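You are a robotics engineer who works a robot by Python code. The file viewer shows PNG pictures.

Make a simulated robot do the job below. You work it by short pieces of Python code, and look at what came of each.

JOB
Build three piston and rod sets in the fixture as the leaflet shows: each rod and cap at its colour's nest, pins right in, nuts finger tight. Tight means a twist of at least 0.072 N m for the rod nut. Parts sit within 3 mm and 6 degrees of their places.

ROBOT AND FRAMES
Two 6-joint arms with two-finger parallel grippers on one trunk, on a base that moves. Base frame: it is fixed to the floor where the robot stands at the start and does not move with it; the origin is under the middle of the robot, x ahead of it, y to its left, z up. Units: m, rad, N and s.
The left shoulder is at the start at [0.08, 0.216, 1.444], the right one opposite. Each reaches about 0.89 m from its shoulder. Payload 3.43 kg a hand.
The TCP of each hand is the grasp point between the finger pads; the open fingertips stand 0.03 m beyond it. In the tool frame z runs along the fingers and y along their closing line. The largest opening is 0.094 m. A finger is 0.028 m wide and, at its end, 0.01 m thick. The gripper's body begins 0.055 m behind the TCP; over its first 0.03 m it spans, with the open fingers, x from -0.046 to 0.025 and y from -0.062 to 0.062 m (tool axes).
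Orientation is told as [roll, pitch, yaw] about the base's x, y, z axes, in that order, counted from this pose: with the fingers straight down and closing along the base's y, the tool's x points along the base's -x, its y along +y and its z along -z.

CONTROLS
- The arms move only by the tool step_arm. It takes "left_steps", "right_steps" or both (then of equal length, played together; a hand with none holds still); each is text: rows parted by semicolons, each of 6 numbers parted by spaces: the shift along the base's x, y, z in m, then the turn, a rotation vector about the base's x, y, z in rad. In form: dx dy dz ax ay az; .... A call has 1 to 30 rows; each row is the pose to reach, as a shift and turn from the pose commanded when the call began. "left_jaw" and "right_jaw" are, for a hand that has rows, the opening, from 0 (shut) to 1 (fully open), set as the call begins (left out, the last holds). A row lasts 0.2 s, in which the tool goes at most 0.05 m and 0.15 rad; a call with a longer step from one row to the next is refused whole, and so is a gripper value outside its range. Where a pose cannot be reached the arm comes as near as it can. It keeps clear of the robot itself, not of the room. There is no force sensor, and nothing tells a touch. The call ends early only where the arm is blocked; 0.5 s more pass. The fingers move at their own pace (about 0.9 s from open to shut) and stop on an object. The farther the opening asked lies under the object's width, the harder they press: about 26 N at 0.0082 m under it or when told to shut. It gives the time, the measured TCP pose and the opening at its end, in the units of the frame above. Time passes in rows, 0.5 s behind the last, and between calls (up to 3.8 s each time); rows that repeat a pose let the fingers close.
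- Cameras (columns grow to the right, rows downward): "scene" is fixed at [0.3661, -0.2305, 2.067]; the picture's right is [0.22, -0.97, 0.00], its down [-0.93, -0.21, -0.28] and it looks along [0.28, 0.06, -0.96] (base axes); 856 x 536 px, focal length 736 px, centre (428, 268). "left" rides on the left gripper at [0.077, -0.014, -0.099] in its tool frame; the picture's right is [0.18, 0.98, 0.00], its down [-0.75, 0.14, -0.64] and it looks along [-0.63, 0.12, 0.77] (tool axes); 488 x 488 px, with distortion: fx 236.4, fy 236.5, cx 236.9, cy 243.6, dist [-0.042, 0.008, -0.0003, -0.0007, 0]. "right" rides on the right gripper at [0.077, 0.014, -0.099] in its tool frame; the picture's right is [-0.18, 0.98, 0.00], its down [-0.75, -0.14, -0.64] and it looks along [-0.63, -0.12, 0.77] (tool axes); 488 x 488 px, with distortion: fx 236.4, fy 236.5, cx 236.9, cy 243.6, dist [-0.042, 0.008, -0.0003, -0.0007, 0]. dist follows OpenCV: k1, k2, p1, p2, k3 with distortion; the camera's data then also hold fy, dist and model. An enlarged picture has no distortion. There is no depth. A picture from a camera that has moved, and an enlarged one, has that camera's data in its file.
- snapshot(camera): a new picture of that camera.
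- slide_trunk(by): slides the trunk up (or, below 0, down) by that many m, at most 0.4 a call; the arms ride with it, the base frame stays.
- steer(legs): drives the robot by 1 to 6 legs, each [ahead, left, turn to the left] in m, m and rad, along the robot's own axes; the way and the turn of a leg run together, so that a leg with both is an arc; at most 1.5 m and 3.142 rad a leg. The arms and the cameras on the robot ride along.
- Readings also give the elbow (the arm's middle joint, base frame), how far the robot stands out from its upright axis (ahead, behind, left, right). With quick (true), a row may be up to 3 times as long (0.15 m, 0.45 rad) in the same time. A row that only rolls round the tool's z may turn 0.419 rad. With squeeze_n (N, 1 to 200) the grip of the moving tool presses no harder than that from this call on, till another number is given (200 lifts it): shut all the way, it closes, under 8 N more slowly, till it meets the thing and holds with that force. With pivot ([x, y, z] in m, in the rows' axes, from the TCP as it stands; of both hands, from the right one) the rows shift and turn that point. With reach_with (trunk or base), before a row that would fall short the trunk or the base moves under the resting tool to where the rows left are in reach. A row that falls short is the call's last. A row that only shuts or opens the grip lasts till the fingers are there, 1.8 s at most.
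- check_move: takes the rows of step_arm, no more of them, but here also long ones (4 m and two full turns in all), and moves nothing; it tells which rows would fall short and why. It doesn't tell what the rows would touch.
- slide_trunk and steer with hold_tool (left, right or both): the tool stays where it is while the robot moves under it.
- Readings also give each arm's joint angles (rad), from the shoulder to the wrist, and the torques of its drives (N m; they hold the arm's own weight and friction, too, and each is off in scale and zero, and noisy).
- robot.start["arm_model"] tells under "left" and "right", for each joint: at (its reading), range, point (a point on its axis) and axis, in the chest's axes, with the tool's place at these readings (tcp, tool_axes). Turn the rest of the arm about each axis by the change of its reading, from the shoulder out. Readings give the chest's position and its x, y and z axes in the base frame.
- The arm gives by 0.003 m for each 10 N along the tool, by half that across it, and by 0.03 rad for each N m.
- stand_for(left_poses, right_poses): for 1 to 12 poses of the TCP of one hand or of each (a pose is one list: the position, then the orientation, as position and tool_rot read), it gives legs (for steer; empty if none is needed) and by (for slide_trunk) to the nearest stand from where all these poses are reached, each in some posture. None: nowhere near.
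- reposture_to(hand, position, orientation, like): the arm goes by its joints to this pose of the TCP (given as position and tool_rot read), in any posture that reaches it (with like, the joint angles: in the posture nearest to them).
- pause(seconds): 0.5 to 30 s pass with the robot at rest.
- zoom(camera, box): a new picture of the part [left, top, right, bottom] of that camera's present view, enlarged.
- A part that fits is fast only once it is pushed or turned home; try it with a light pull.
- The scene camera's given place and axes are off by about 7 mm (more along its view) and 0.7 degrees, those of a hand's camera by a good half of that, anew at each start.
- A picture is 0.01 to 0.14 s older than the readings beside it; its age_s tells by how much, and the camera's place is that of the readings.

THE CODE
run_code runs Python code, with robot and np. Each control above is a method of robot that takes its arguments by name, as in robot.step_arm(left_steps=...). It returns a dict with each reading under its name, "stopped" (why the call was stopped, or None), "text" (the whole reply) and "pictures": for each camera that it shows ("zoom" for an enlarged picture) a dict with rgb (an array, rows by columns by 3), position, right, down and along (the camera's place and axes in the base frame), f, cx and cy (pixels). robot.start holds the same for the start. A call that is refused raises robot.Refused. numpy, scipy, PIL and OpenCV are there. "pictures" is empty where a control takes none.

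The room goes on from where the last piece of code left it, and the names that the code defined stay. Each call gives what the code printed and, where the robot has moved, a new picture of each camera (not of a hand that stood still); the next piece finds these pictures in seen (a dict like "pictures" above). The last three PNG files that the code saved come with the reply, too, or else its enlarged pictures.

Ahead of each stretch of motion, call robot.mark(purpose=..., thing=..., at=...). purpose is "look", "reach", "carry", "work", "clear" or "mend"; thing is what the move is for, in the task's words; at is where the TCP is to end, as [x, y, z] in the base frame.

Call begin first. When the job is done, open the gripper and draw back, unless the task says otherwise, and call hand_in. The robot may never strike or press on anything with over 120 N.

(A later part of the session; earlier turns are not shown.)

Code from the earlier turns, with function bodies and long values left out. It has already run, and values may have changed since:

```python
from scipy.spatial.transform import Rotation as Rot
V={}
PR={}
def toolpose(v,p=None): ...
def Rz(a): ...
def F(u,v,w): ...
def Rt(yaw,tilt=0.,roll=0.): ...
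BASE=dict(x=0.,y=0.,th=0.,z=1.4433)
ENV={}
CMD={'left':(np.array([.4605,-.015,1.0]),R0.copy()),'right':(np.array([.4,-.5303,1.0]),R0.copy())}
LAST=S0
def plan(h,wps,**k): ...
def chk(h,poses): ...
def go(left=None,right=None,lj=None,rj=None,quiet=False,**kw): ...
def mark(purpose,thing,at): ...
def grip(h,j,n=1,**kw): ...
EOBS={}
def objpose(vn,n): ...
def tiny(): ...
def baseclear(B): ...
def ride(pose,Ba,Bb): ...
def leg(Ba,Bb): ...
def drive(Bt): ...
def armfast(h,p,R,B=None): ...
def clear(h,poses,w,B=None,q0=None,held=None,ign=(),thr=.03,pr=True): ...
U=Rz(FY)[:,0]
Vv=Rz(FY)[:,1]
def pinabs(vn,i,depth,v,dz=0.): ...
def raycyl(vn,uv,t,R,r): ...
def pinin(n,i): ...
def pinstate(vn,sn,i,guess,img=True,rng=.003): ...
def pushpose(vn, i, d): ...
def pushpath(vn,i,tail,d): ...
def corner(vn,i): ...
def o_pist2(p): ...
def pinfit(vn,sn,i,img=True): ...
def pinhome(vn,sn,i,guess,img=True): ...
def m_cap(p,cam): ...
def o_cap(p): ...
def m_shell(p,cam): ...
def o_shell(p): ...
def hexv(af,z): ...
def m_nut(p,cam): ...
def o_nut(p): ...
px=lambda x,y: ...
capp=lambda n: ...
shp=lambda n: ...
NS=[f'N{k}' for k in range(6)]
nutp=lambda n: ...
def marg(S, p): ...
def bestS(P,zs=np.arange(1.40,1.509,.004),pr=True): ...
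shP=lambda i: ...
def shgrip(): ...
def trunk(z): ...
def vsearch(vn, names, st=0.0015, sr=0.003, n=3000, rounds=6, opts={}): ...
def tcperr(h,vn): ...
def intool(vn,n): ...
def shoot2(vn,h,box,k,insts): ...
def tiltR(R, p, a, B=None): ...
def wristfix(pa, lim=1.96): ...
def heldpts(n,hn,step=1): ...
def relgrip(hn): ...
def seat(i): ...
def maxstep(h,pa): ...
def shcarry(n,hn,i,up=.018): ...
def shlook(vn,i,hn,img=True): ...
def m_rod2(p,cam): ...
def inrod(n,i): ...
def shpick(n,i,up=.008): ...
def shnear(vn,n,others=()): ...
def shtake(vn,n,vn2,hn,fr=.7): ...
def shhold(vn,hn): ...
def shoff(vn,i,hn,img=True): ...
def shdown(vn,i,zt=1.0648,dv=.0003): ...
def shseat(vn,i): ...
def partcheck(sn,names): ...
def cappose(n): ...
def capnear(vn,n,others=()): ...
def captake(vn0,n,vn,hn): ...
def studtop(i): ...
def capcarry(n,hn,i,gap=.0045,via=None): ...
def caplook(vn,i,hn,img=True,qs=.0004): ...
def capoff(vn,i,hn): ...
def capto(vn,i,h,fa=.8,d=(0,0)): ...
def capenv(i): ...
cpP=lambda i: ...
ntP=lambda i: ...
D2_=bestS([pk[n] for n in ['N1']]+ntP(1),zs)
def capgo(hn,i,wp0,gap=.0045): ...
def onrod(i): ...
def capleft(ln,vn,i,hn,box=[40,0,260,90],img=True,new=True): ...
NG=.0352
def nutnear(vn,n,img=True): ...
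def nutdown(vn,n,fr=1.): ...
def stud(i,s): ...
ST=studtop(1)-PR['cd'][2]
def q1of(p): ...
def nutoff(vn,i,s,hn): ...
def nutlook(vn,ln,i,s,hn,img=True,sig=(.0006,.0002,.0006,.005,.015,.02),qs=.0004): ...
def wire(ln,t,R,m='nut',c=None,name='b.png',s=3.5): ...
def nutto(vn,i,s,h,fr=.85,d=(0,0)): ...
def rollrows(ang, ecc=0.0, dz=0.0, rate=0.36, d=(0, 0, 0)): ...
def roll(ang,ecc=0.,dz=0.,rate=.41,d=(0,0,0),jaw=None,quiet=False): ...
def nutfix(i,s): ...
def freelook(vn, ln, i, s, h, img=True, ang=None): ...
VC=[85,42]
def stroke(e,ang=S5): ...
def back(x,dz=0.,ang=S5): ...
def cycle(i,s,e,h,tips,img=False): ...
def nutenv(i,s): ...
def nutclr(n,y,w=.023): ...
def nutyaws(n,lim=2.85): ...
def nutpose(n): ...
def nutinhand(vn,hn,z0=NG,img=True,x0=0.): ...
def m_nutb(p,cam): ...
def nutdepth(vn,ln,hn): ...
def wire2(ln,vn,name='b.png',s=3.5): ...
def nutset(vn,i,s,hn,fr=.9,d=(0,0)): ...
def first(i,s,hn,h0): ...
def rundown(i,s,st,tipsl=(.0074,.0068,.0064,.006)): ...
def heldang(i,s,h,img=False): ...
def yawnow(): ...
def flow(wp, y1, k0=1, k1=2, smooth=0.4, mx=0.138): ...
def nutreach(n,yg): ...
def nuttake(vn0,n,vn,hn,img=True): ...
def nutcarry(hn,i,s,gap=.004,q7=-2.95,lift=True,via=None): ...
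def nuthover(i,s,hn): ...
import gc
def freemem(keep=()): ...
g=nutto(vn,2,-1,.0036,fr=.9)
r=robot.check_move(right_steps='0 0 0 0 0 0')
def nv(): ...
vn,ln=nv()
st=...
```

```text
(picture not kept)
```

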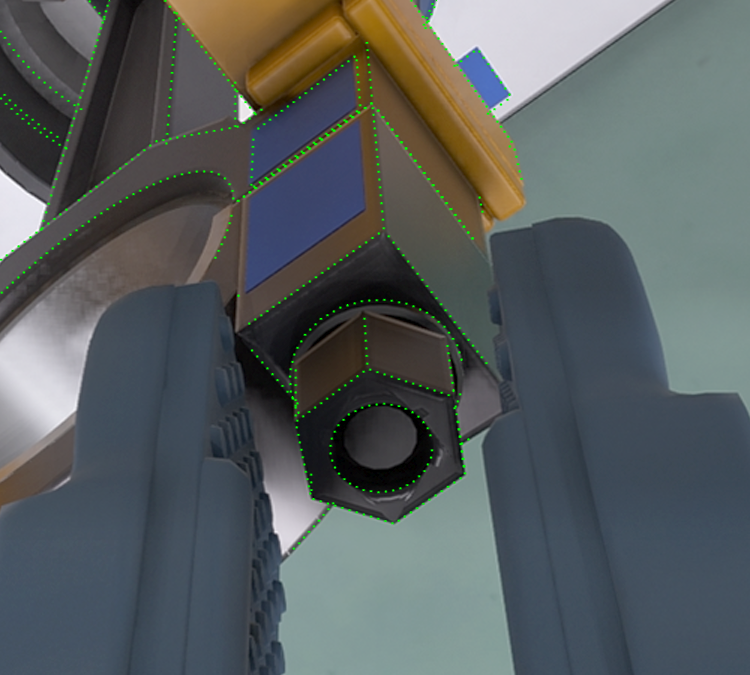

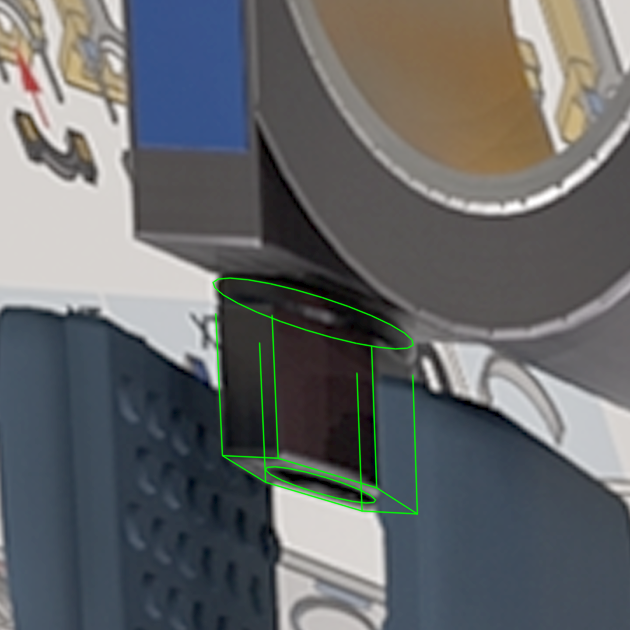

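```python
def rollrows(ang,ecc=0.,dz=0.,rate=.36,d=(0,0,0),soft=False):
    p,Q=CMD['right']; tail=np.array([.75,.55,.4,.3] if SOFT[0] else [.55]); n=max(0,int(np.ceil(abs(ang)/rate-.55-tail.sum()))); w=np.r_[.55,np.ones(n),tail]; f=np.cumsum(w)/w.sum(); e=Q@[ecc,0,0]; e[2]=0
    S=[e-Rz(ang*x)@e+[0,0,dz*x]+np.array(d)*x for x in f]
    return '; '.join(f'{s[0]:.5f} {s[1]:.5f} {s[2]:.5f} 0 0 {ang*x:.5f}' for s,x in zip(S,f)),(p+S[-1],Rz(ang)@Q)
SOFT=[False]
def final(i,s,st):
    e,fl,h=st; mark('work','nut finger tight',CMD['right'][0]); SOFT[0]=True
    try: x=stroke(e,2.97-LAST['right_joint angles'][6])
    finally: SOFT[0]=False
    print('twist reading',LAST['right_joint torques'][6]); return heldang(i,s,.0007,img=True)
lag=final(2,-1,st)
```

```text
plain rows 16 dt 4.6 err [-0.7  0.4  2. ] [ 2. -2.  8.] w 0.0125 q7 2.964 tq 15.9 0.05
twist reading 0.05
r114 camera-derived tcp err [-1.5  0.4  1.7] [ 1.9 -2.1  9.9]
nut h 0.66 +- 0.31 flats off -0.121 fingertips vs boss [0.32 0.5  5.26] rod [ -0.01  -0.12   1.5   -0.08  -5.71 -15.08]
nut lags the hand by 0.129 h 0.68
a.png origin 1000 750 scale 1.4
at 426 s; pictures: scene, right, t.png, a.png
```

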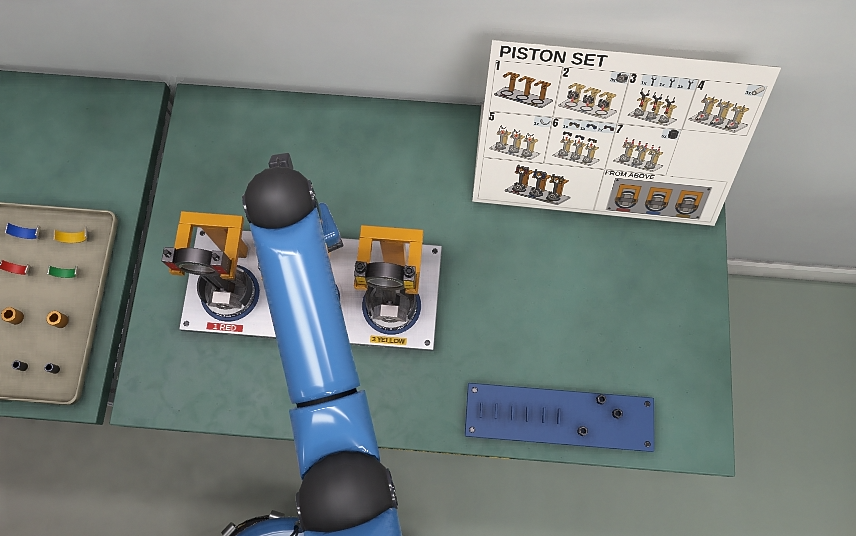

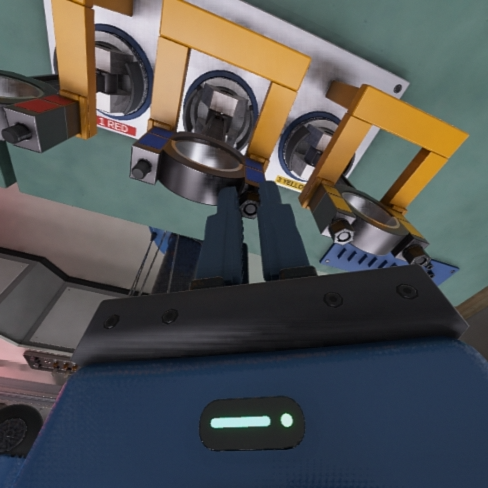

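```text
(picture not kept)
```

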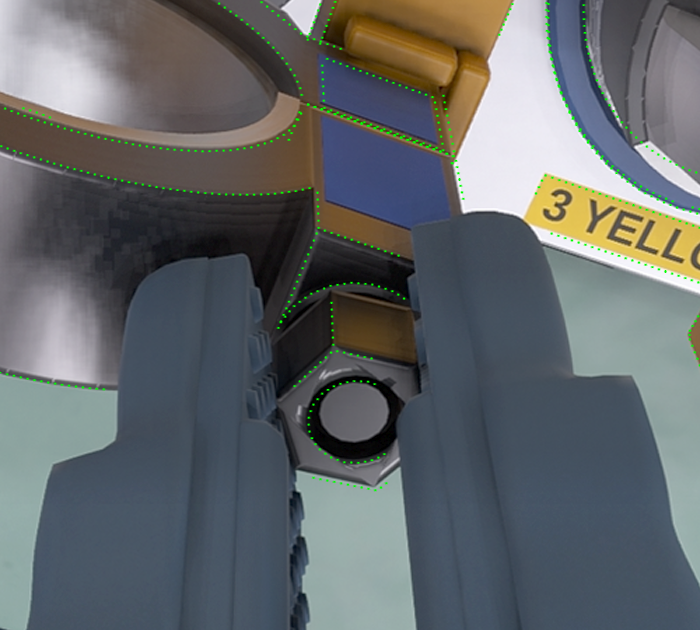

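```python
def rows(h,poses,frm=None):
    p0,Q=frm or CMD[h]; out=[]; prev=np.zeros(3)
    for p,R in poses:
        a=Rot.from_matrix(R@Q.T).as_rotvec(); n=np.linalg.norm(a)
        if n>2.5:
            b=a*(1-2*np.pi/n)
            if np.linalg.norm(b-prev)<np.linalg.norm(a-prev): a=b
        prev=a; out.append(' '.join(f'{x:.5f}' for x in np.r_[p-p0,a]))
    return '; '.join(out)
def letgo(i,s,what):
    nutenv(i,s); mark('clear',what,CMD['right'][0]); p,Q=CMD['right']; grip('right',.235)
letgo(2,-1,'nut on the blue rod')
for n in NS:
    if n in ENV: print(n,[(round(float(y),2),round(float(nutclr(n,y,.022))*1000,1)) for y in nutyaws(n)])
pa,pg=nutreach('N2',nutyaws('N2')[2]); tiny()
```

```text
right t 427.0 stop None pos [0.6249, -0.0059, 1.1163] err mm [-0.3 -0.3  1.8] rot mrad [ 1. -3. -1.] w 0.0227 chest [-0.0015, -0.0708, 1.5053]
N1 [(2.25, 30.4), (1.2, 30.2), (0.15, 30.3)]
N2 [(2.46, 3.9), (1.42, 9.2), (0.37, 3.9)]
N4 [(2.28, 2.3), (1.23, 11.5), (0.18, 0.7)]
N2 clear 3.9
rows 25 turn 2.87 lean 0.12 (np.float64(0.03), 0.139)
right ik err 0.0 q end [ 0.36  0.53  0.86  0.   -1.39 -0.73] max dq 0.19 lim margin [1.4  1.36 0.83 2.86 0.05 0.24]
   finger-N2 2@22, finger-N4 3@22, finger-NF2-1 7@0, finger-Q2t-1 9@0, finger-tray 14@22, finger-K2 14@0
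every row is in reach
at 427 s; pictures: scene, right, t.png
```

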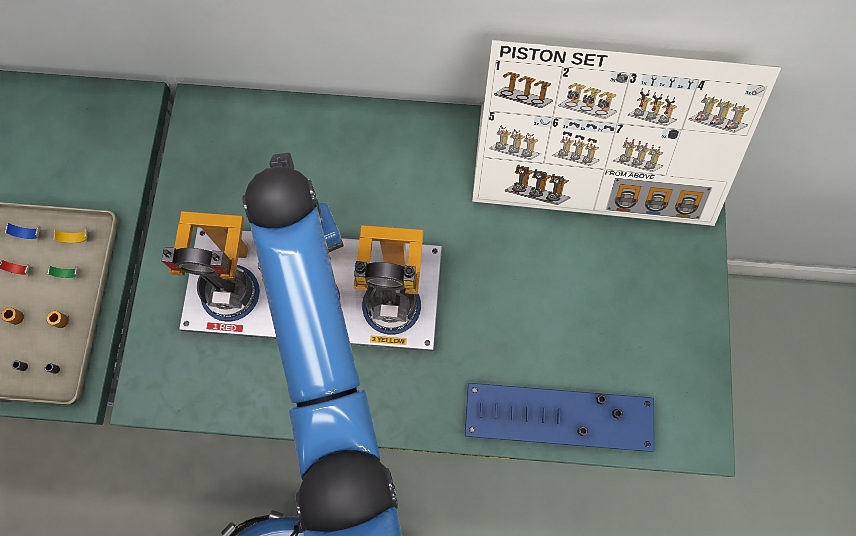

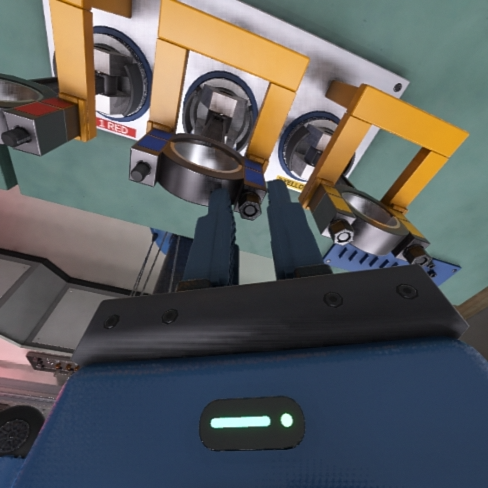

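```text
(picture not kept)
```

```python
mark('reach','nut',pg); go(right=pa); nutnear(nv()[0],'N2')
```

```text
right t 432.2 stop None pos [0.5626, -0.4666, 0.914] err mm [-1.1  0.2  1.7] rot mrad [3. 6. 1.] w 0.0227 chest [-0.0016, -0.0712, 1.5053]
r115 camera-derived tcp err [-1.1  0.7  1.5] [2.6 3.9 3.3]
('r115', 'N1') 153 med 0.67; ('r115', 'N2') 119 med 0.49; ('r115', 'N4') 127 med 0.54; 
true tcp err [-0.8  1.4  2.4] [2.7 4.6 1.3]
2.0 nut in tool [-0.28 -1.78 45.58] flat angle 0.031
a.png origin 700 500 scale 0.85
at 432 s; pictures: scene, right, a.png
```

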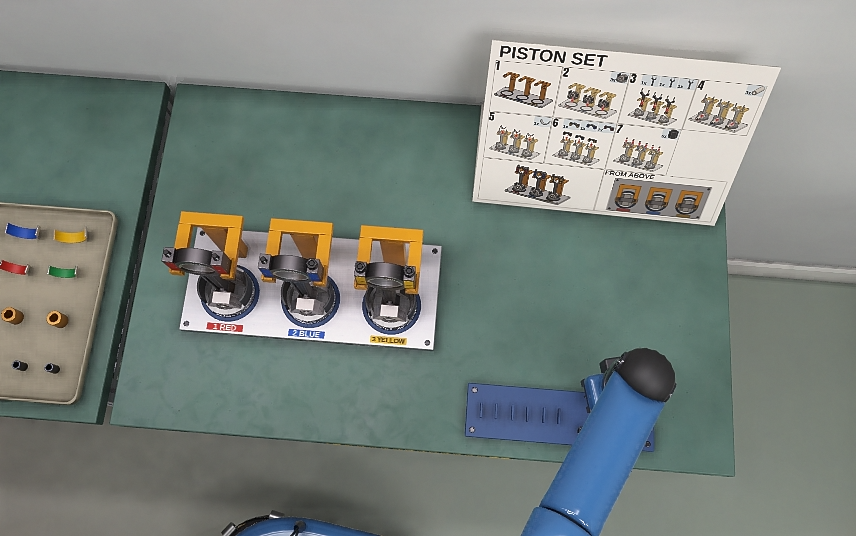

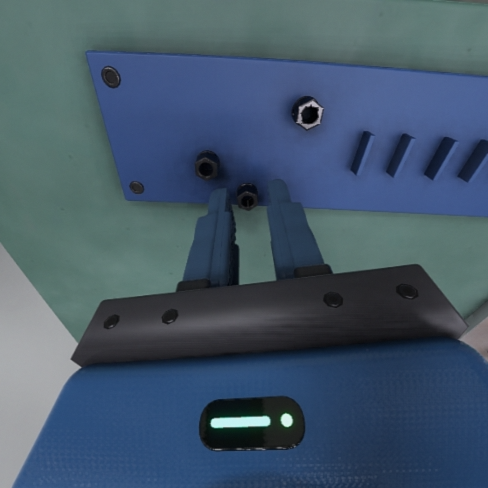

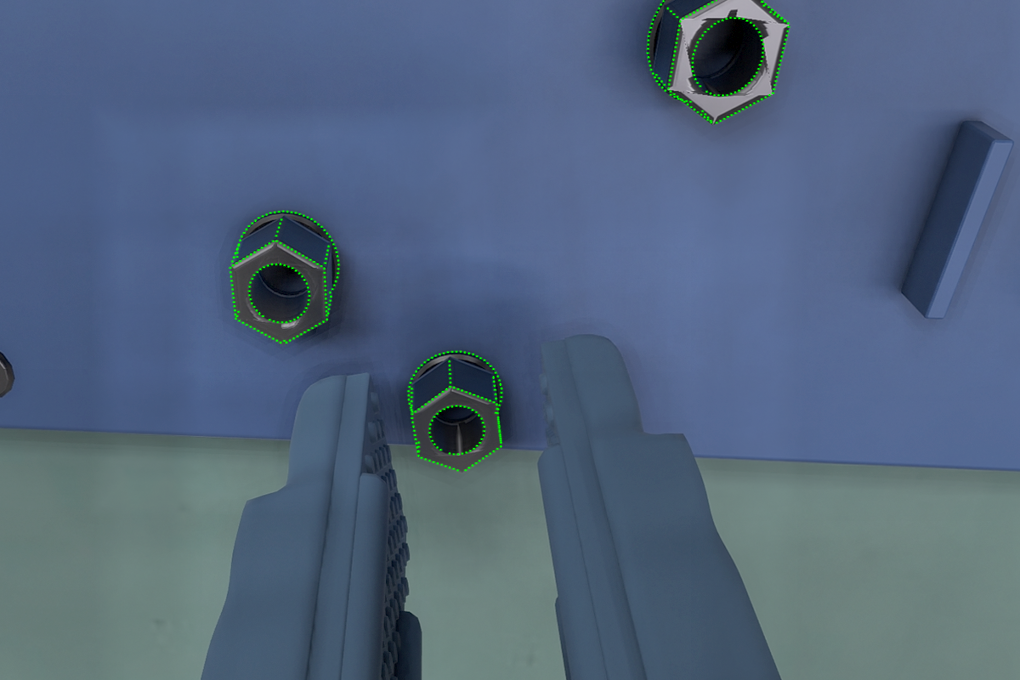

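```python
def nutdown(vn,n,fr=.9,dx=.0008):
    tt,RR=toolpose(vn); t,R=objpose(vn,n); p,Qc=CMD['right']; d=t-(tt+RR@[0,0,NG]); d[:2]*=fr; d+=RR[:,0]*dx
    mark('reach','nut',p+d); go(right=plan('right',[(p+d,Qc,.03)],smooth=.2))
vn=f'r{VC[0]}'; nutdown(vn,'N2'); nuttake(vn,'N2',nv()[0],'hn2')
CMD['right']=(CMD['right'][0]+[-.0005,-.0008,.0005],CMD['right'][1])
pa=nutcarry('hn2',2,1,via=[F(-.07,-.22,.2),F(-.065,-.07,.25)])
```

```text
right t 433.1 stop None pos [0.5635, -0.4683, 0.9037] err mm [-0.2  0.1  1.8] rot mrad [3. 6. 1.] w 0.0227 chest [-0.0016, -0.0711, 1.5053]
right t 433.9 stop None pos [0.5633, -0.4691, 0.9029] err mm [-0.4 -0.7  1. ] rot mrad [3. 6. 1.] w 0.0125 chest [-0.0017, -0.071, 1.5053]
r116 camera-derived tcp err [-1.8  0.5  0.7] [2.7 3.6 3.8]
z0 34.87 [0.05 0.05 0.1 ]
hold [-1.33 -0.08 34.7  -0.2   0.   -1.01] [ 0.29  0.09  0.45  2.96  3.92 17.01]
a.png origin 1300 950 scale 1.5
rows 26 turn 3.15 lean 0.07 (np.float64(0.031), 0.138)
right ik err 0.0 q end [-0.57  0.98  0.7   0.   -1.68 -2.95] max dq 0.14 lim margin [1.3  1.18 0.67 2.86 0.05 0.05]
   finger-N4 1@0, held-tray 3@0, held-Q2t1 4@25, finger-tray 8@0, finger-Q2t1 8@25, held-K2 10@25, held-table 10@0, finger-K2 15@25, finger-table 15@0, held-N4 16@0
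every row is in reach
at 434 s; pictures: scene, right, a.png
```

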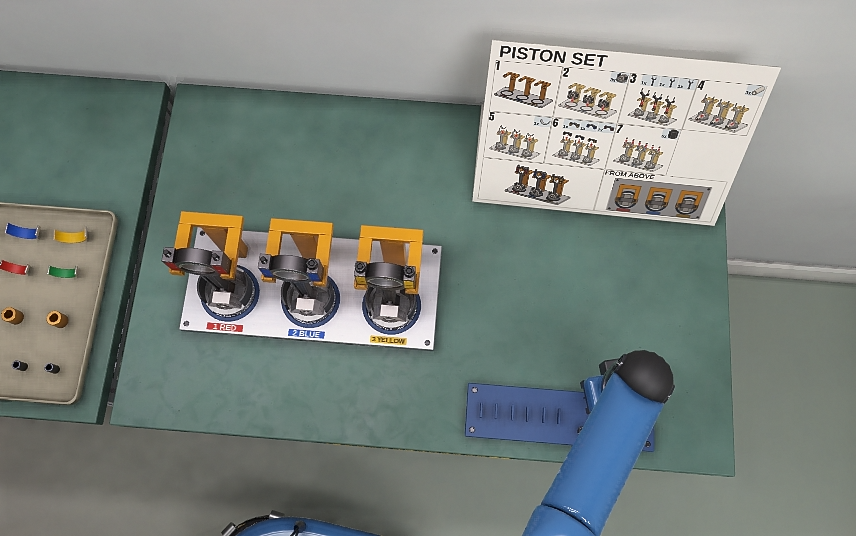

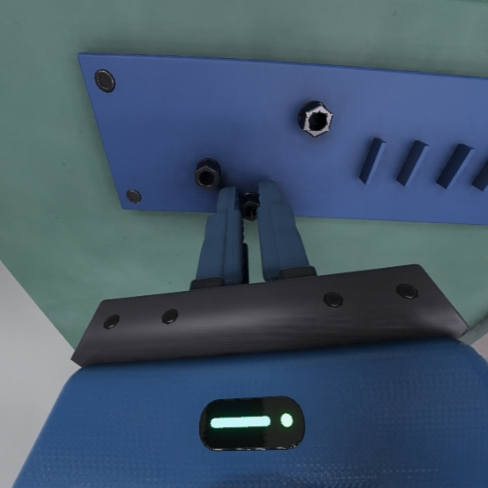

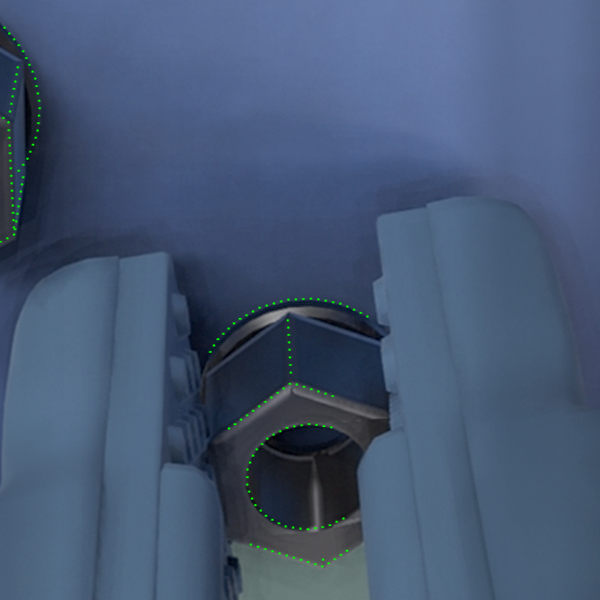

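```python
def nutcarry(hn,i,s,gap=.004,q7=-2.95,lift=True,via=None,k0=2):
    p0,Q=CMD['right']; c=stud(i,s); yw=-q7-q1of(c); ph=c+[0,0,ST+gap]-Rt(yw,0)@PR[hn][:3]
    wp=([(p0+[0,0,.035],.11)] if lift else [])+[(x,.22) for x in (via if via is not None else [F(-.07,-.22,.2)])]+[(ph-.04*U-.035*Vv+[0,0,.007],.2),(ph+[0,0,.008],.12),(ph,.05)]
    pa=flow(wp,yw,k0=k0,k1=1,smooth=.45); clear('right',pa,.0127,held=heldpts('nut',hn),thr=.018); chk('right',pa); return pa
PR['hn2'][:3]+=[.0005,0,-.0008]
pa=nutcarry('hn2',2,1,via=[F(-.07,-.22,.2),F(-.065,-.07,.25)])
mark('carry','nut to the blue rod',pa[-1][0]); go(right=pa); vn=nuthover(2,1,'hn2')
```

```text
rows 27 turn 3.15 lean 0.07 (np.float64(0.03), 0.138)
right ik err 0.0 q end [-0.57  0.98  0.7   0.   -1.69 -2.95] max dq 0.13 lim margin [1.3  1.18 0.67 2.86 0.05 0.05]
   finger-N4 1@0, held-Q2t1 4@26, held-tray 4@0, finger-Q2t1 7@26, finger-tray 8@0, held-K2 10@26, held-table 11@0, finger-K2 14@26, finger-table 15@0, held-N4 15@0
every row is in reach
right t 439.6 stop None pos [0.6174, 0.061, 1.1305] err mm [1.4 0.1 0.6] rot mrad [-2. -3.  1.] w 0.0125 chest [-0.0016, -0.071, 1.5053]
r117 camera-derived tcp err [0.4 1.3 0.3] [-3.5 -1.9  3. ]
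l74 camera-derived tcp err [ 3.2 -1.9 -1.2] [ 1.2 -1.2  1.5]
('r117', 'Q2') 333 med 0.66; ('r117', 'K2') 297 med 0.73; ('r117', 'fix') 1954 med 0.5; ('r117', 'held') 55 med 0.43; ('l74', 'Q2') 147 med 0.94; ('l74', 'K1') 367 med 0.52; ('l74', 'K2') 308 med 0.39; 
true tcp err [ 0.7 -1.1  0.5] [-3.1 -4.3  0.9]
nut vs seat [ 0.57 -1.77 15.68] axis [-3.  4.] tcp axis vs stud [ 1.46 -1.61 19.55] rod [ -0.     0.32   1.52   0.11  -6.01 -16.95] hold [-0.91 -0.07 33.87 -0.23 -0.93 -0.34]
depth shift 0.5 score 34.0
nut vs seat [ 0.3  -1.82 15.18] axis [-2.  4.] tcp axis vs stud [ 1.46 -1.61 19.55] rod [ -0.     0.32   1.52   0.11  -6.01 -16.95] hold [-1.19 -0.08 34.36 -0.39 -1.57  2.6 ]
b.png origin 786 209 scale 4
at 440 s; pictures: scene, right, t.png, b.png
```

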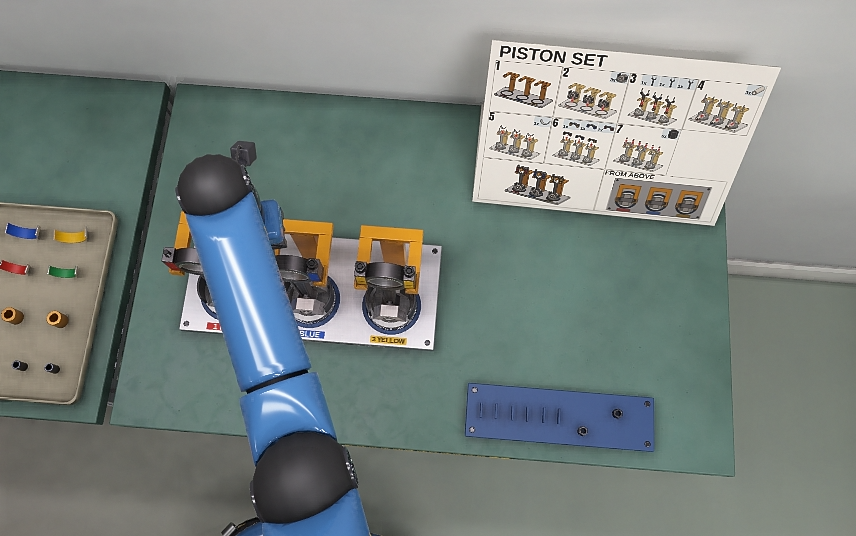

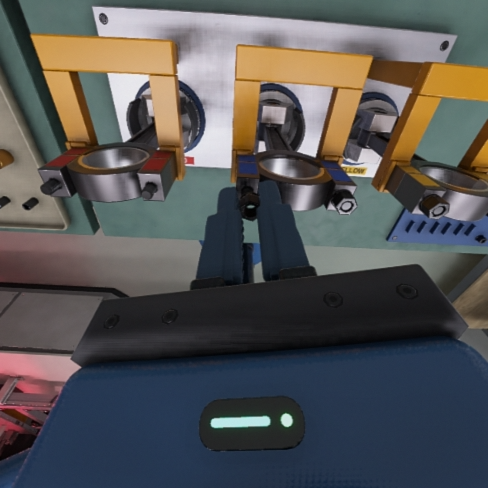

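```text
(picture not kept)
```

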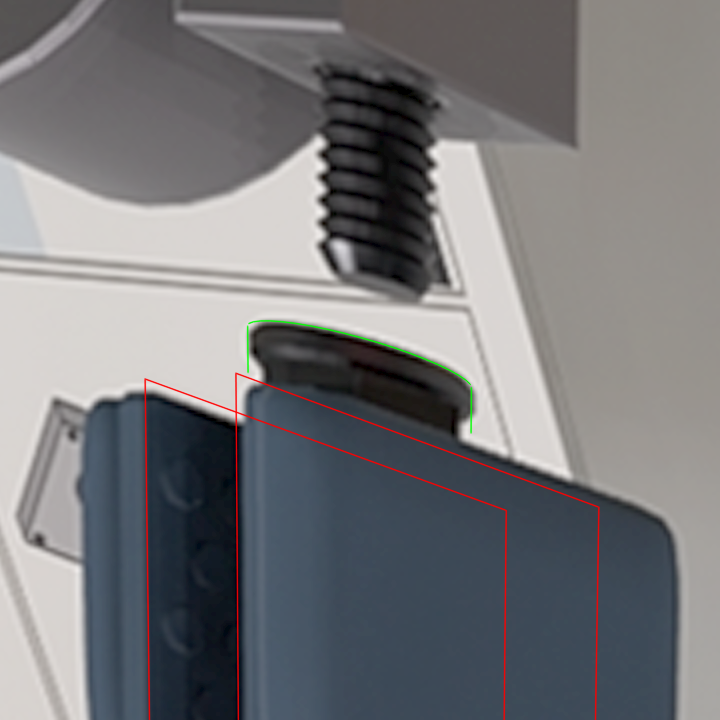

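```python
d=nutset(vn,2,1,'hn2',fr=.85)
```

```text
move [ -0.25   1.55 -11.58]
right t 440.9 stop None pos [0.6177, 0.0632, 1.1214] err mm [2.1 0.8 3.1] rot mrad [-1. -5. -1.] w 0.0125 chest [-0.0016, -0.0703, 1.5056]
r118 camera-derived tcp err [0.4 1.1 2.4] [-3.3 -3.5  0.6]
l75 camera-derived tcp err [ 2.1 -2.2 -0. ] [ 0.6 -1.  -1.1]
('r118', 'Q2') 344 med 0.7; ('r118', 'K2') 273 med 0.75; ('r118', 'fix') 1981 med 0.47; ('r118', 'held') 57 med 0.22; ('l75', 'Q2') 130 med 0.86; ('l75', 'K1') 368 med 0.49; ('l75', 'K2') 278 med 0.4; 
true tcp err [ 0.4 -0.9  2.4] [-2.1 -5.5 -1.4]
nut vs seat [-0.19 -0.22  5.38] axis [-3.  4.] tcp axis vs stud [0.97 0.   9.74] rod [  0.07   0.51   1.55   0.24  -6.17 -12.74] hold [-1.21 -0.07 34.35 -0.36 -1.82  6.61]
b.png origin 792 163 scale 3.5
[-1.39, 15.71, 0.2, 7.25, 0.41, 0.21, 0.04]
at 441 s; pictures: scene, right, t.png, b.png
```

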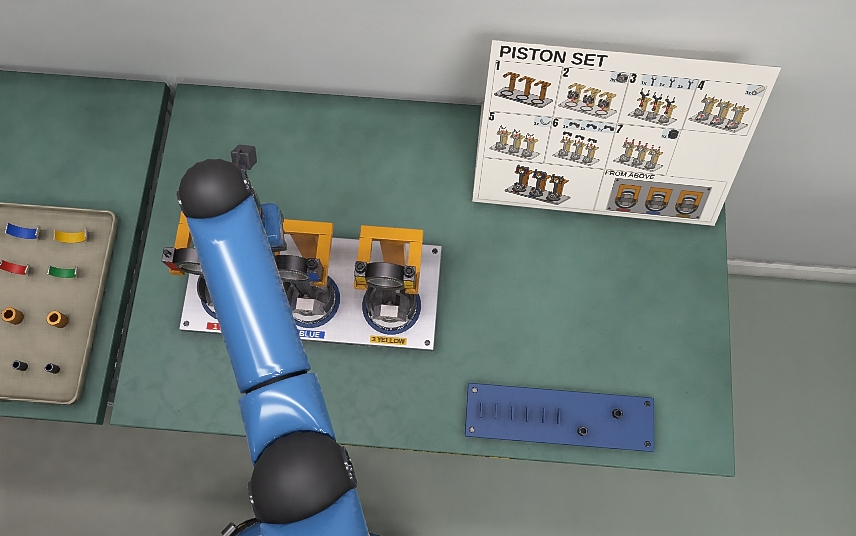

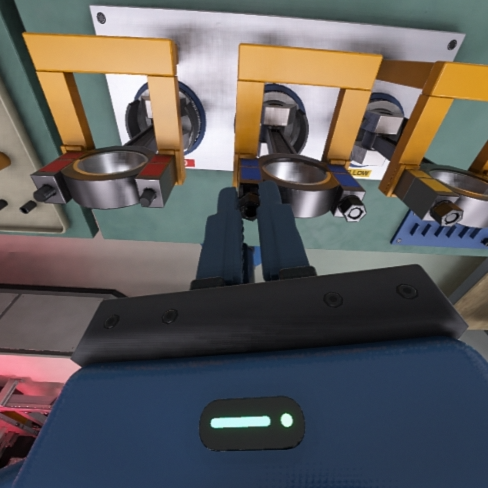

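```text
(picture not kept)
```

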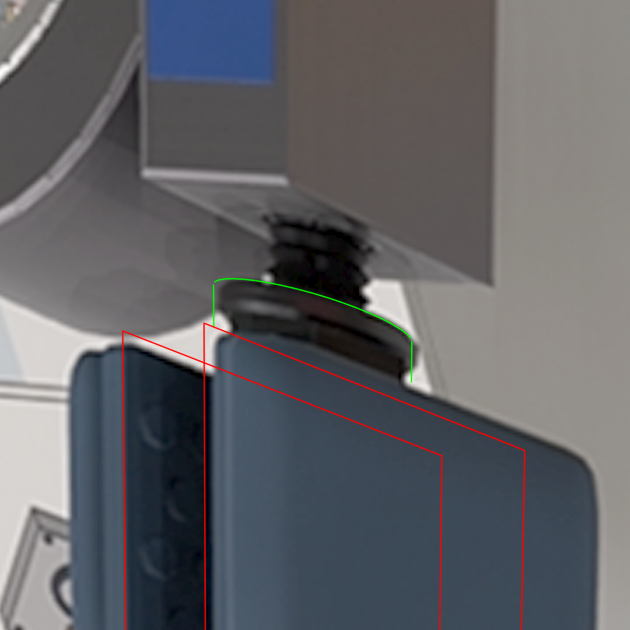

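```python
st=first(2,1,'hn2',.0058)
if st[2]<.0053: st=rundown(2,1,st,tipsl=(.0074,.0068,.0064,.0063))
```

```text
plain rows 16 dt 3.6 err [0.7 1.  1.7] [-0. -6.  1.] w 0.0125 q7 2.901 tq 15.59 0.01
plain rows 14 dt 3.9 err [-1.3 -0.8 -0.1] [-7.  1.  9.] w 0.0201 q7 -2.342 tq 16.0 0.03
r119 camera-derived tcp err [-0.9  0.2  0.5] [-7.3 -0.9  7.9]
l76 camera-derived tcp err [ 3.7 -2.8 -1.2] [ 2.   0.6 -1.5]
nut h 4.78 +- 0.18 flats off 0.018 fingertips vs boss [-1.61  0.31  8.42] rod [ -0.01   0.24   1.42   0.34  -6.65 -12.98]
plain rows 14 dt 3.9 err [-0.9  0.5  1.1] [ 3. -1. -1.] w 0.0121 q7 2.901 tq 17.64 0.02
plain rows 14 dt 3.6 err [0.9 0.2 1.1] [-2.  0.  6.] w 0.0201 q7 -2.342 tq 16.44 0.01
r120 camera-derived tcp err [ 0.4  0.2 -0.3] [-3.2  1.4  7.8]
l77 camera-derived tcp err [ 3.8 -2.8 -1.2] [ 2.1  0.7 -1.4]
nut h 3.97 +- 0.17 flats off 0.007 fingertips vs boss [1.14 0.01 7.72] rod [ -0.04   0.25   1.27   0.34  -6.71 -14.87]
plain rows 14 dt 4.7 err [-0.4 -0.2  1.6] [ 0. -4.  2.] w 0.0123 q7 2.899 tq 15.32 0.03
plain rows 14 dt 3.9 err [ 0.7  0.3 -0.6] [-7. -2.  9.] w 0.0202 q7 -2.342 tq 15.9 0.05
r121 camera-derived tcp err [ 0.8  1.8 -1. ] [-6.2 -0.2  9.8]
l78 camera-derived tcp err [ 3.7 -2.9 -1.2] [ 2.1  0.5 -1.5]
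nut h 3.25 +- 0.18 flats off 0.011 fingertips vs boss [0.68 0.5  5.98] rod [  0.03   0.36   1.08   0.35  -6.93 -12.15]
plain rows 14 dt 3.9 err [ 0.2  1.1 -0.8] [ 1. -2.  2.] w 0.012 q7 2.897 tq 17.28 0.0
plain rows 14 dt 3.9 err [ 0.6  0.2 -0.5] [-0. -1.  7.] w 0.0205 q7 -2.344 tq 16.72 0.03
r122 camera-derived tcp err [-0.4  0.6 -0.5] [-3.3 -0.7  9.1]
l79 camera-derived tcp err [ 3.8 -2.8 -1.2] [ 2.1  0.7 -1.4]
nut h 2.5 +- 0.17 flats off 0.015 fingertips vs boss [-0.1  -0.24  6.42] rod [  0.06   0.18   1.02   0.38  -7.12 -10.35]
plain rows 14 dt 4.2 err [ 0.3 -0.2 -0. ] [ 1. -1.  5.] w 0.0124 q7 2.894 tq 18.1 -0.01
plain rows 14 dt 3.9 err [ 0.5 -0.2  0.8] [-6. -2.  4.] w 0.0203 q7 -2.339 tq 15.93 0.06
r123 camera-derived tcp err [-0.8  1.1  0.3] [-5.2 -2.8  3.2]
l80 camera-derived tcp err [ 3.7 -2.9 -1.2] [ 2.1  0.6 -1.5]
nut h 1.69 +- 0.19 flats off 0.003 fingertips vs boss [-0.81 -0.05  7.68] rod [-0.04  0.19  0.97  0.33 -7.14 -9.16]
a.png origin 1000 750 scale 1.5
b.png origin 790 146 scale 3.5
at 480 s; pictures: scene, right, t.png, a.png, b.png
```

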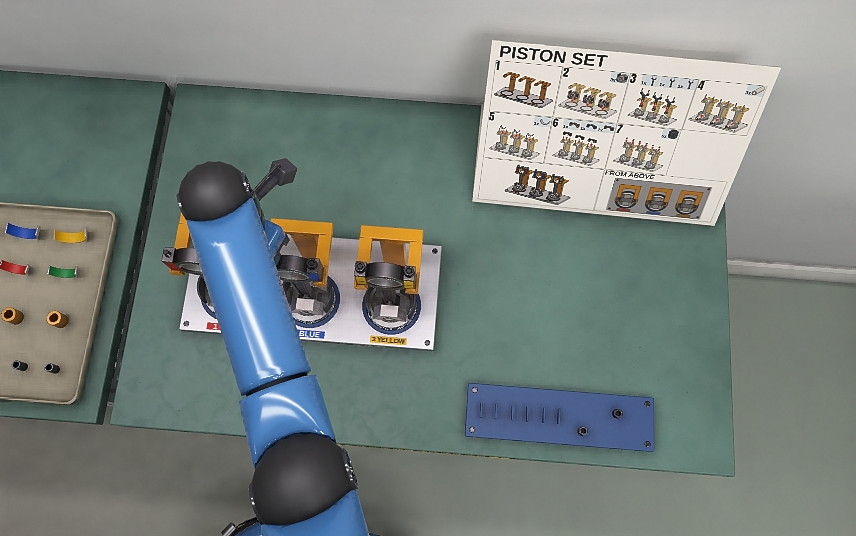

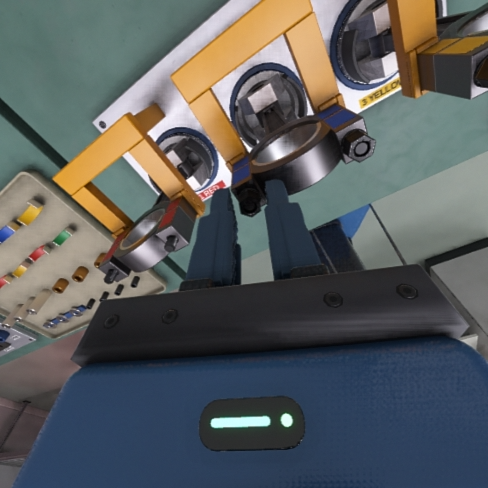

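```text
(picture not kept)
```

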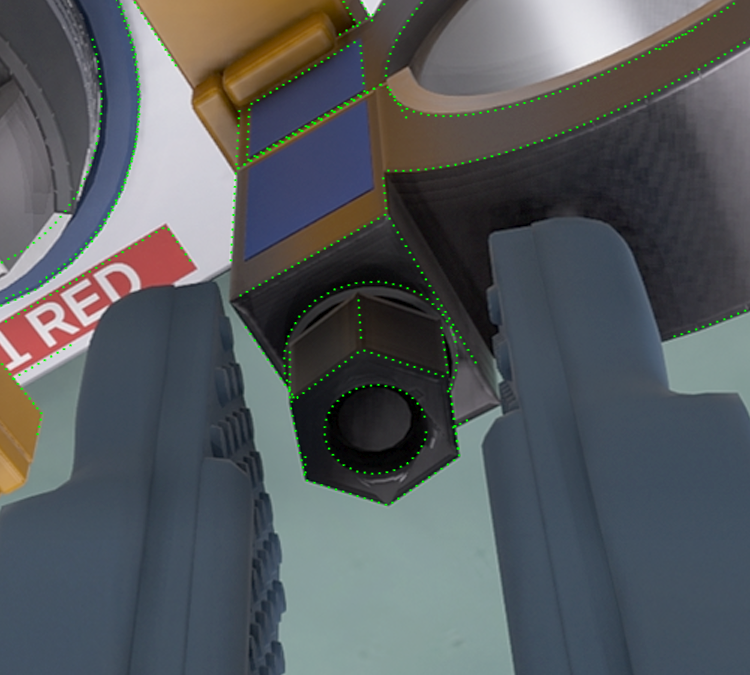

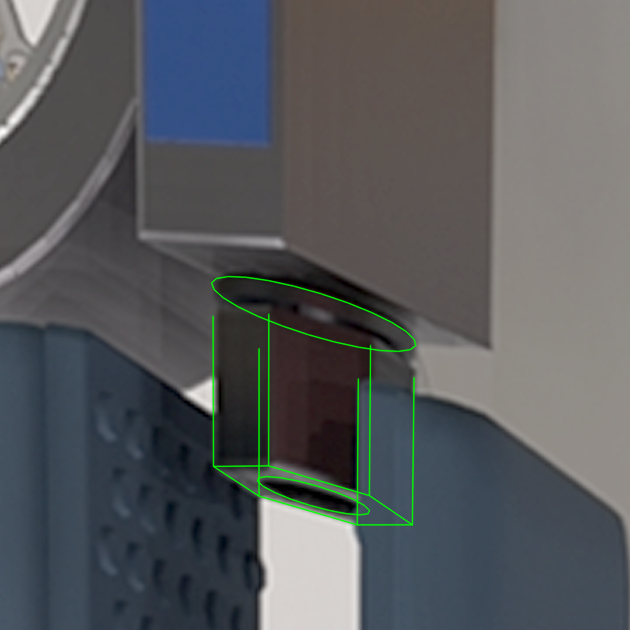

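```python
print(LAST['time_s'], LAST['right_position'], LAST['right_width'], LAST['right_joint angles'], CMD['right'][0], VC, st)
vn,ln=nv(); st=freelook(vn,None,2,1,st[2],img=False)
```

```text
480.4 [0.615, 0.0614, 1.1179] 0.0203 [-0.579, 0.969, 0.0, 0.693, -0.005, -1.662, -2.339] [0.6145 0.0616 1.1171] [123, 80] (array([-0.0008, -0.    ,  0.0077]), np.float64(0.0033634873374072116), np.float64(0.0016881517215826126))
r124 camera-derived tcp err [-0.8  1.1  0.3] [-5.2 -2.8  3.2]
nut h 1.69 +- 0.28 flats off 0.002 fingertips vs boss [-0.8  -0.04  7.73] rod [-0.05  0.19  0.92  0.33 -7.36 -9.4 ]
at 480 s; pictures: t.png
```

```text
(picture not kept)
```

```python
import inspect
lag=final(2,1,st); print(lag)
```

```text
plain rows 16 dt 4.7 err [1.1 1.  1.6] [ 2. -4.  6.] w 0.0127 q7 2.965 tq 15.58 0.12
twist reading 0.12
r125 camera-derived tcp err [1.  1.9 2.5] [ 3.  -0.3  8.4]
nut h 0.82 +- 0.29 flats off -0.067 fingertips vs boss [-0.12  0.03  7.14] rod [ -0.11   0.28   0.99   0.3   -6.65 -16.06]
nut lags the hand by 0.178 h 0.79
a.png origin 1000 750 scale 1.4
0.17755547920075243
at 485 s; pictures: scene, right, t.png, a.png
```

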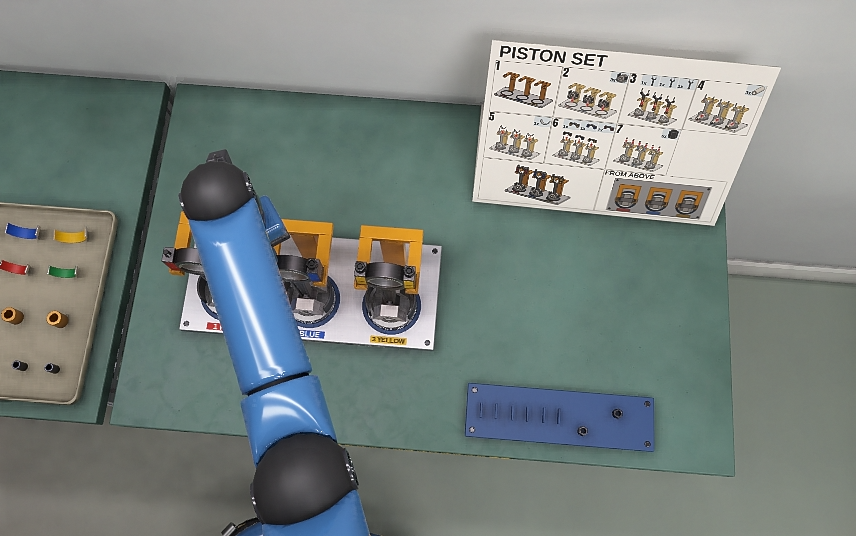

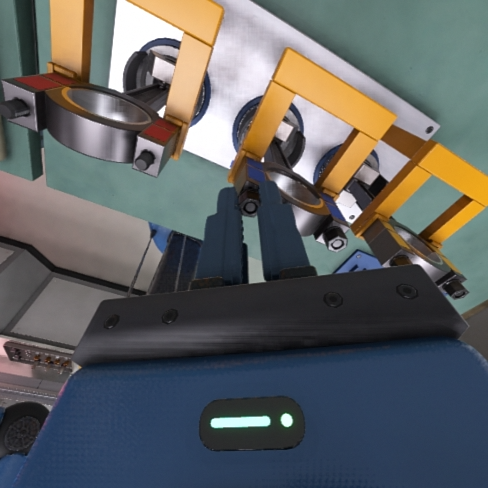

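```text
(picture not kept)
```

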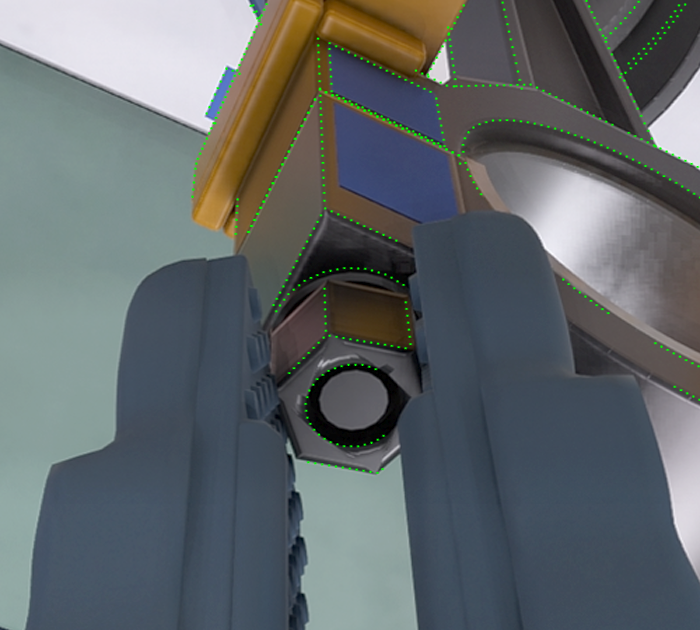

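```python
letgo(2,1,'nut on the blue rod')
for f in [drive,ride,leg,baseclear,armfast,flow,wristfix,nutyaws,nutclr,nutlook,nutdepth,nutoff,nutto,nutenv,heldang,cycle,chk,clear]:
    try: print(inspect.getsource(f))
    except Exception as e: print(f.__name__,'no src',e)
print(BASE,D2_,nutyaws('N4'),nutyaws('N1'))
```

```text
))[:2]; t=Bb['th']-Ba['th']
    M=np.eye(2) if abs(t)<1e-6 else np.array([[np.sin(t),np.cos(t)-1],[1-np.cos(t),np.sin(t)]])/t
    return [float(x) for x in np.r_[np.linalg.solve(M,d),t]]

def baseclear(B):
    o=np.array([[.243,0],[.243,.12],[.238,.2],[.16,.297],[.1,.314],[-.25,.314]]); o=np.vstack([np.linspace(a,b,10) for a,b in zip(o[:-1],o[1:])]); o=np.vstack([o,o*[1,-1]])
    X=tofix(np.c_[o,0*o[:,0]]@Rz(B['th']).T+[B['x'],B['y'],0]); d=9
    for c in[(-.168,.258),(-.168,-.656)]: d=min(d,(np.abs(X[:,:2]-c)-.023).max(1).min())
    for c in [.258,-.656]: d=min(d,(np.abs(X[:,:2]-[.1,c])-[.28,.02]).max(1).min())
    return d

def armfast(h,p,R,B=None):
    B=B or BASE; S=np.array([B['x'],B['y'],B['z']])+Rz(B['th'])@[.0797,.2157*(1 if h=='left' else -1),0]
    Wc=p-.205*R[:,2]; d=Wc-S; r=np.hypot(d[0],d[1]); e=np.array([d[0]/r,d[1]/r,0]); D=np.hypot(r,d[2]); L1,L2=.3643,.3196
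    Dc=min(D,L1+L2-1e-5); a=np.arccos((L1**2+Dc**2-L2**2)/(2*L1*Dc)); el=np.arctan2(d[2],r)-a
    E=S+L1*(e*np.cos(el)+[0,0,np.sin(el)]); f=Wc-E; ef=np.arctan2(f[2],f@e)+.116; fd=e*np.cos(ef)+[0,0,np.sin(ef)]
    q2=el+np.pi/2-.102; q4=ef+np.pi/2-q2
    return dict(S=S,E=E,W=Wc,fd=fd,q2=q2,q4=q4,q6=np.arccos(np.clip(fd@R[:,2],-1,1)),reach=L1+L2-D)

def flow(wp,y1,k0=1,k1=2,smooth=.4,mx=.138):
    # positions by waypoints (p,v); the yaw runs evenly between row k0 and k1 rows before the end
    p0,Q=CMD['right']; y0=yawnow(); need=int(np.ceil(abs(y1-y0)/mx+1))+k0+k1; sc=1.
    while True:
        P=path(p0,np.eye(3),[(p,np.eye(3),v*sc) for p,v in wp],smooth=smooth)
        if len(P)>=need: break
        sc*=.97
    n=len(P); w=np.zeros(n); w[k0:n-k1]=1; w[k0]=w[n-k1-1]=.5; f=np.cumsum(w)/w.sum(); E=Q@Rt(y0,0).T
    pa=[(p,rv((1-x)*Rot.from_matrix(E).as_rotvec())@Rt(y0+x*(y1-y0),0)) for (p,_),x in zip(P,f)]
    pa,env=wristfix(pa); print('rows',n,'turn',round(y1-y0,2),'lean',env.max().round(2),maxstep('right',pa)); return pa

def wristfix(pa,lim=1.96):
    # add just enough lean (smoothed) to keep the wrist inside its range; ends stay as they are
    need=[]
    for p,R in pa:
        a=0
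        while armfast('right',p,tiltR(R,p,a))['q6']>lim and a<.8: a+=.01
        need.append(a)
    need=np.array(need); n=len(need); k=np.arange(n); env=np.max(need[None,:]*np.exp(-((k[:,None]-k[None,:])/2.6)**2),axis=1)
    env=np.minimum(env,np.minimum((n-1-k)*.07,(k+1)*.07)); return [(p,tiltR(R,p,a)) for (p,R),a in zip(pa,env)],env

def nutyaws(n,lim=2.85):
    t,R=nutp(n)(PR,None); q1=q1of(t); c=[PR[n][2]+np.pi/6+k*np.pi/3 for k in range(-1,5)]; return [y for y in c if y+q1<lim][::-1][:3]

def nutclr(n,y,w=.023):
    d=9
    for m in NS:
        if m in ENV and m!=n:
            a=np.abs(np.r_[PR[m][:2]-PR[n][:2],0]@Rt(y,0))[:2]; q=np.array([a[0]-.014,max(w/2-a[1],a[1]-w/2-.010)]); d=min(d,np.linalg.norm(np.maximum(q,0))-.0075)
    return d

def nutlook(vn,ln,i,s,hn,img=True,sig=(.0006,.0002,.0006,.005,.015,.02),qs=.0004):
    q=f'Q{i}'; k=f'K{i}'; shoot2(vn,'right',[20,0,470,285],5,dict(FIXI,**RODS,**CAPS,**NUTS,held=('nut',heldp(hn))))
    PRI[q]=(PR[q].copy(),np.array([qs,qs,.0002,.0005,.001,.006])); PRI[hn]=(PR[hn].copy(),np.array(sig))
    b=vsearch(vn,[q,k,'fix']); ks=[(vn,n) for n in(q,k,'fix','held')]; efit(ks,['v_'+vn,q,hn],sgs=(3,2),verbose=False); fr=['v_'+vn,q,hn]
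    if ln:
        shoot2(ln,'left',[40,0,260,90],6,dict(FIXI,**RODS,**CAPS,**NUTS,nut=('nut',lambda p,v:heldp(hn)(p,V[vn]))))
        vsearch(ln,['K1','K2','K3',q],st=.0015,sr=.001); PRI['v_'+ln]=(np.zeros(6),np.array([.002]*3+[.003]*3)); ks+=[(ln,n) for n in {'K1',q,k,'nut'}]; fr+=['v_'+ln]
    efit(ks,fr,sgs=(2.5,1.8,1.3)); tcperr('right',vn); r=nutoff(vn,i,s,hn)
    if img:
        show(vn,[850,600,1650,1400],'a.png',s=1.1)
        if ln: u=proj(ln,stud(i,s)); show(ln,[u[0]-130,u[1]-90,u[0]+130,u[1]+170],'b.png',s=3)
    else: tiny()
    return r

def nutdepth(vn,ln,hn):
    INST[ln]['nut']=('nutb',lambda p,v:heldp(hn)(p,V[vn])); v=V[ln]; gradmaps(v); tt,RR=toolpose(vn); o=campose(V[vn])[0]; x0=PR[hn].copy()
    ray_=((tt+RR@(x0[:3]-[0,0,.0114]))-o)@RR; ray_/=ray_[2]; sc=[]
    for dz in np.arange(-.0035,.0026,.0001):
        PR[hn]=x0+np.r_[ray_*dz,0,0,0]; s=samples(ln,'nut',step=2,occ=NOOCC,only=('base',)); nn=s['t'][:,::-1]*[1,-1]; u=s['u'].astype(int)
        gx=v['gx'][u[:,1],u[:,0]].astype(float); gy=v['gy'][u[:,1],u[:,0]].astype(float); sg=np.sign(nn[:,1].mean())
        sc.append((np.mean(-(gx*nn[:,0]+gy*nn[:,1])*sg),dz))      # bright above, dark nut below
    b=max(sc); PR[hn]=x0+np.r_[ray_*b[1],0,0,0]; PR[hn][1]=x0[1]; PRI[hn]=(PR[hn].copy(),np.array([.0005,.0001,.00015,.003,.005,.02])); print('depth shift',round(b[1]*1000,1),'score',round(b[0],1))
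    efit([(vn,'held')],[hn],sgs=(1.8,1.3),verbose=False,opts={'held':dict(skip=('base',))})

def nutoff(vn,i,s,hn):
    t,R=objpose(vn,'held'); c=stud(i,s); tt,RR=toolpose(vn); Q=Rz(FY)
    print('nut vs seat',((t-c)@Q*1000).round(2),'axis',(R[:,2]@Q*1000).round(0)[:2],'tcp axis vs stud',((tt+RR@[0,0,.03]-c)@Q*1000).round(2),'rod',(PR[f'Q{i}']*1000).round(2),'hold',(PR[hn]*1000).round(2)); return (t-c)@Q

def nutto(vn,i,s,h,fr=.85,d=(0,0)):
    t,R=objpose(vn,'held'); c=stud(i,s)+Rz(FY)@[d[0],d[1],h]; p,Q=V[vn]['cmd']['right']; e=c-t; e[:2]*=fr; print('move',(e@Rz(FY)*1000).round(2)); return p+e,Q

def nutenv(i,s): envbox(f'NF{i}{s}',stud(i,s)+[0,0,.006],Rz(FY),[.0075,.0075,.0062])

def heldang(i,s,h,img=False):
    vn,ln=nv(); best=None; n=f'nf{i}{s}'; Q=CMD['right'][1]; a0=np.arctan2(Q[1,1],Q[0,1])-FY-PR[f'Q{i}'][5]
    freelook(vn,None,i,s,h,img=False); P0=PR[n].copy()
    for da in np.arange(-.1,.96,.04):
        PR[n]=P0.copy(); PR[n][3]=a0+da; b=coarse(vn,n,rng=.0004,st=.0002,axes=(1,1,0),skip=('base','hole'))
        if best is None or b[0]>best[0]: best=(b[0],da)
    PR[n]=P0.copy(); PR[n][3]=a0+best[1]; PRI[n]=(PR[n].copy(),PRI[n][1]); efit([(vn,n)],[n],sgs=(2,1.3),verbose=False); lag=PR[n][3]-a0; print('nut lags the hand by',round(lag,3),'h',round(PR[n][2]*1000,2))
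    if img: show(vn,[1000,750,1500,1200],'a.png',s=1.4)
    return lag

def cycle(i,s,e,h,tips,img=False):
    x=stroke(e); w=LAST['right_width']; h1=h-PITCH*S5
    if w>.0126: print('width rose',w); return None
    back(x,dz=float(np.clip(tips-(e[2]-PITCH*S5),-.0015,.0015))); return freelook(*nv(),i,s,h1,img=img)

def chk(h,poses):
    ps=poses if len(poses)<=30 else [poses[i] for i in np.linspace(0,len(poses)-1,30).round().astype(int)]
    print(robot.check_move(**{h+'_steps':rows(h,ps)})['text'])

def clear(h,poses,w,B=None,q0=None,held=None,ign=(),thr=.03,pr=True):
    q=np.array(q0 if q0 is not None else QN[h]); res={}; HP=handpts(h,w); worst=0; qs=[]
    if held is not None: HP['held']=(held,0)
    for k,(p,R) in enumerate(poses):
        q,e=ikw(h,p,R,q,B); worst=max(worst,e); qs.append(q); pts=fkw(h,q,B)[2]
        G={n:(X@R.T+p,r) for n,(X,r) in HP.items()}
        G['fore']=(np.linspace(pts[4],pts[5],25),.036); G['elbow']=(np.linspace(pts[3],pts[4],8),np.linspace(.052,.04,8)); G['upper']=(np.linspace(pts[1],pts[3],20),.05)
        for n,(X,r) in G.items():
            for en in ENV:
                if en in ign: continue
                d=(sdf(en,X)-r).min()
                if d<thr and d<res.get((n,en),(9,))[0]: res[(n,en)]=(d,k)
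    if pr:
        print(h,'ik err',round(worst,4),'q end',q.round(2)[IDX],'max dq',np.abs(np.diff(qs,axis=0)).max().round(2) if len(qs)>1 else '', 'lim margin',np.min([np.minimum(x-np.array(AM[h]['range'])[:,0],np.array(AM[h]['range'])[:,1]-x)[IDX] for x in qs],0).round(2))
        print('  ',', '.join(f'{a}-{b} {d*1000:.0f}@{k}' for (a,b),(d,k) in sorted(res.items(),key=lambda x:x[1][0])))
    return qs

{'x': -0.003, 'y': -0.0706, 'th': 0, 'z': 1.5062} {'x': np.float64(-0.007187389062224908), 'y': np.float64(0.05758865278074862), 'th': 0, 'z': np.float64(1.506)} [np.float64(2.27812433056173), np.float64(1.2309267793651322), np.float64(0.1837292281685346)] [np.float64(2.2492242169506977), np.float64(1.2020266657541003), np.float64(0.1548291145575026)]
at 486 s; pictures: scene, right
```

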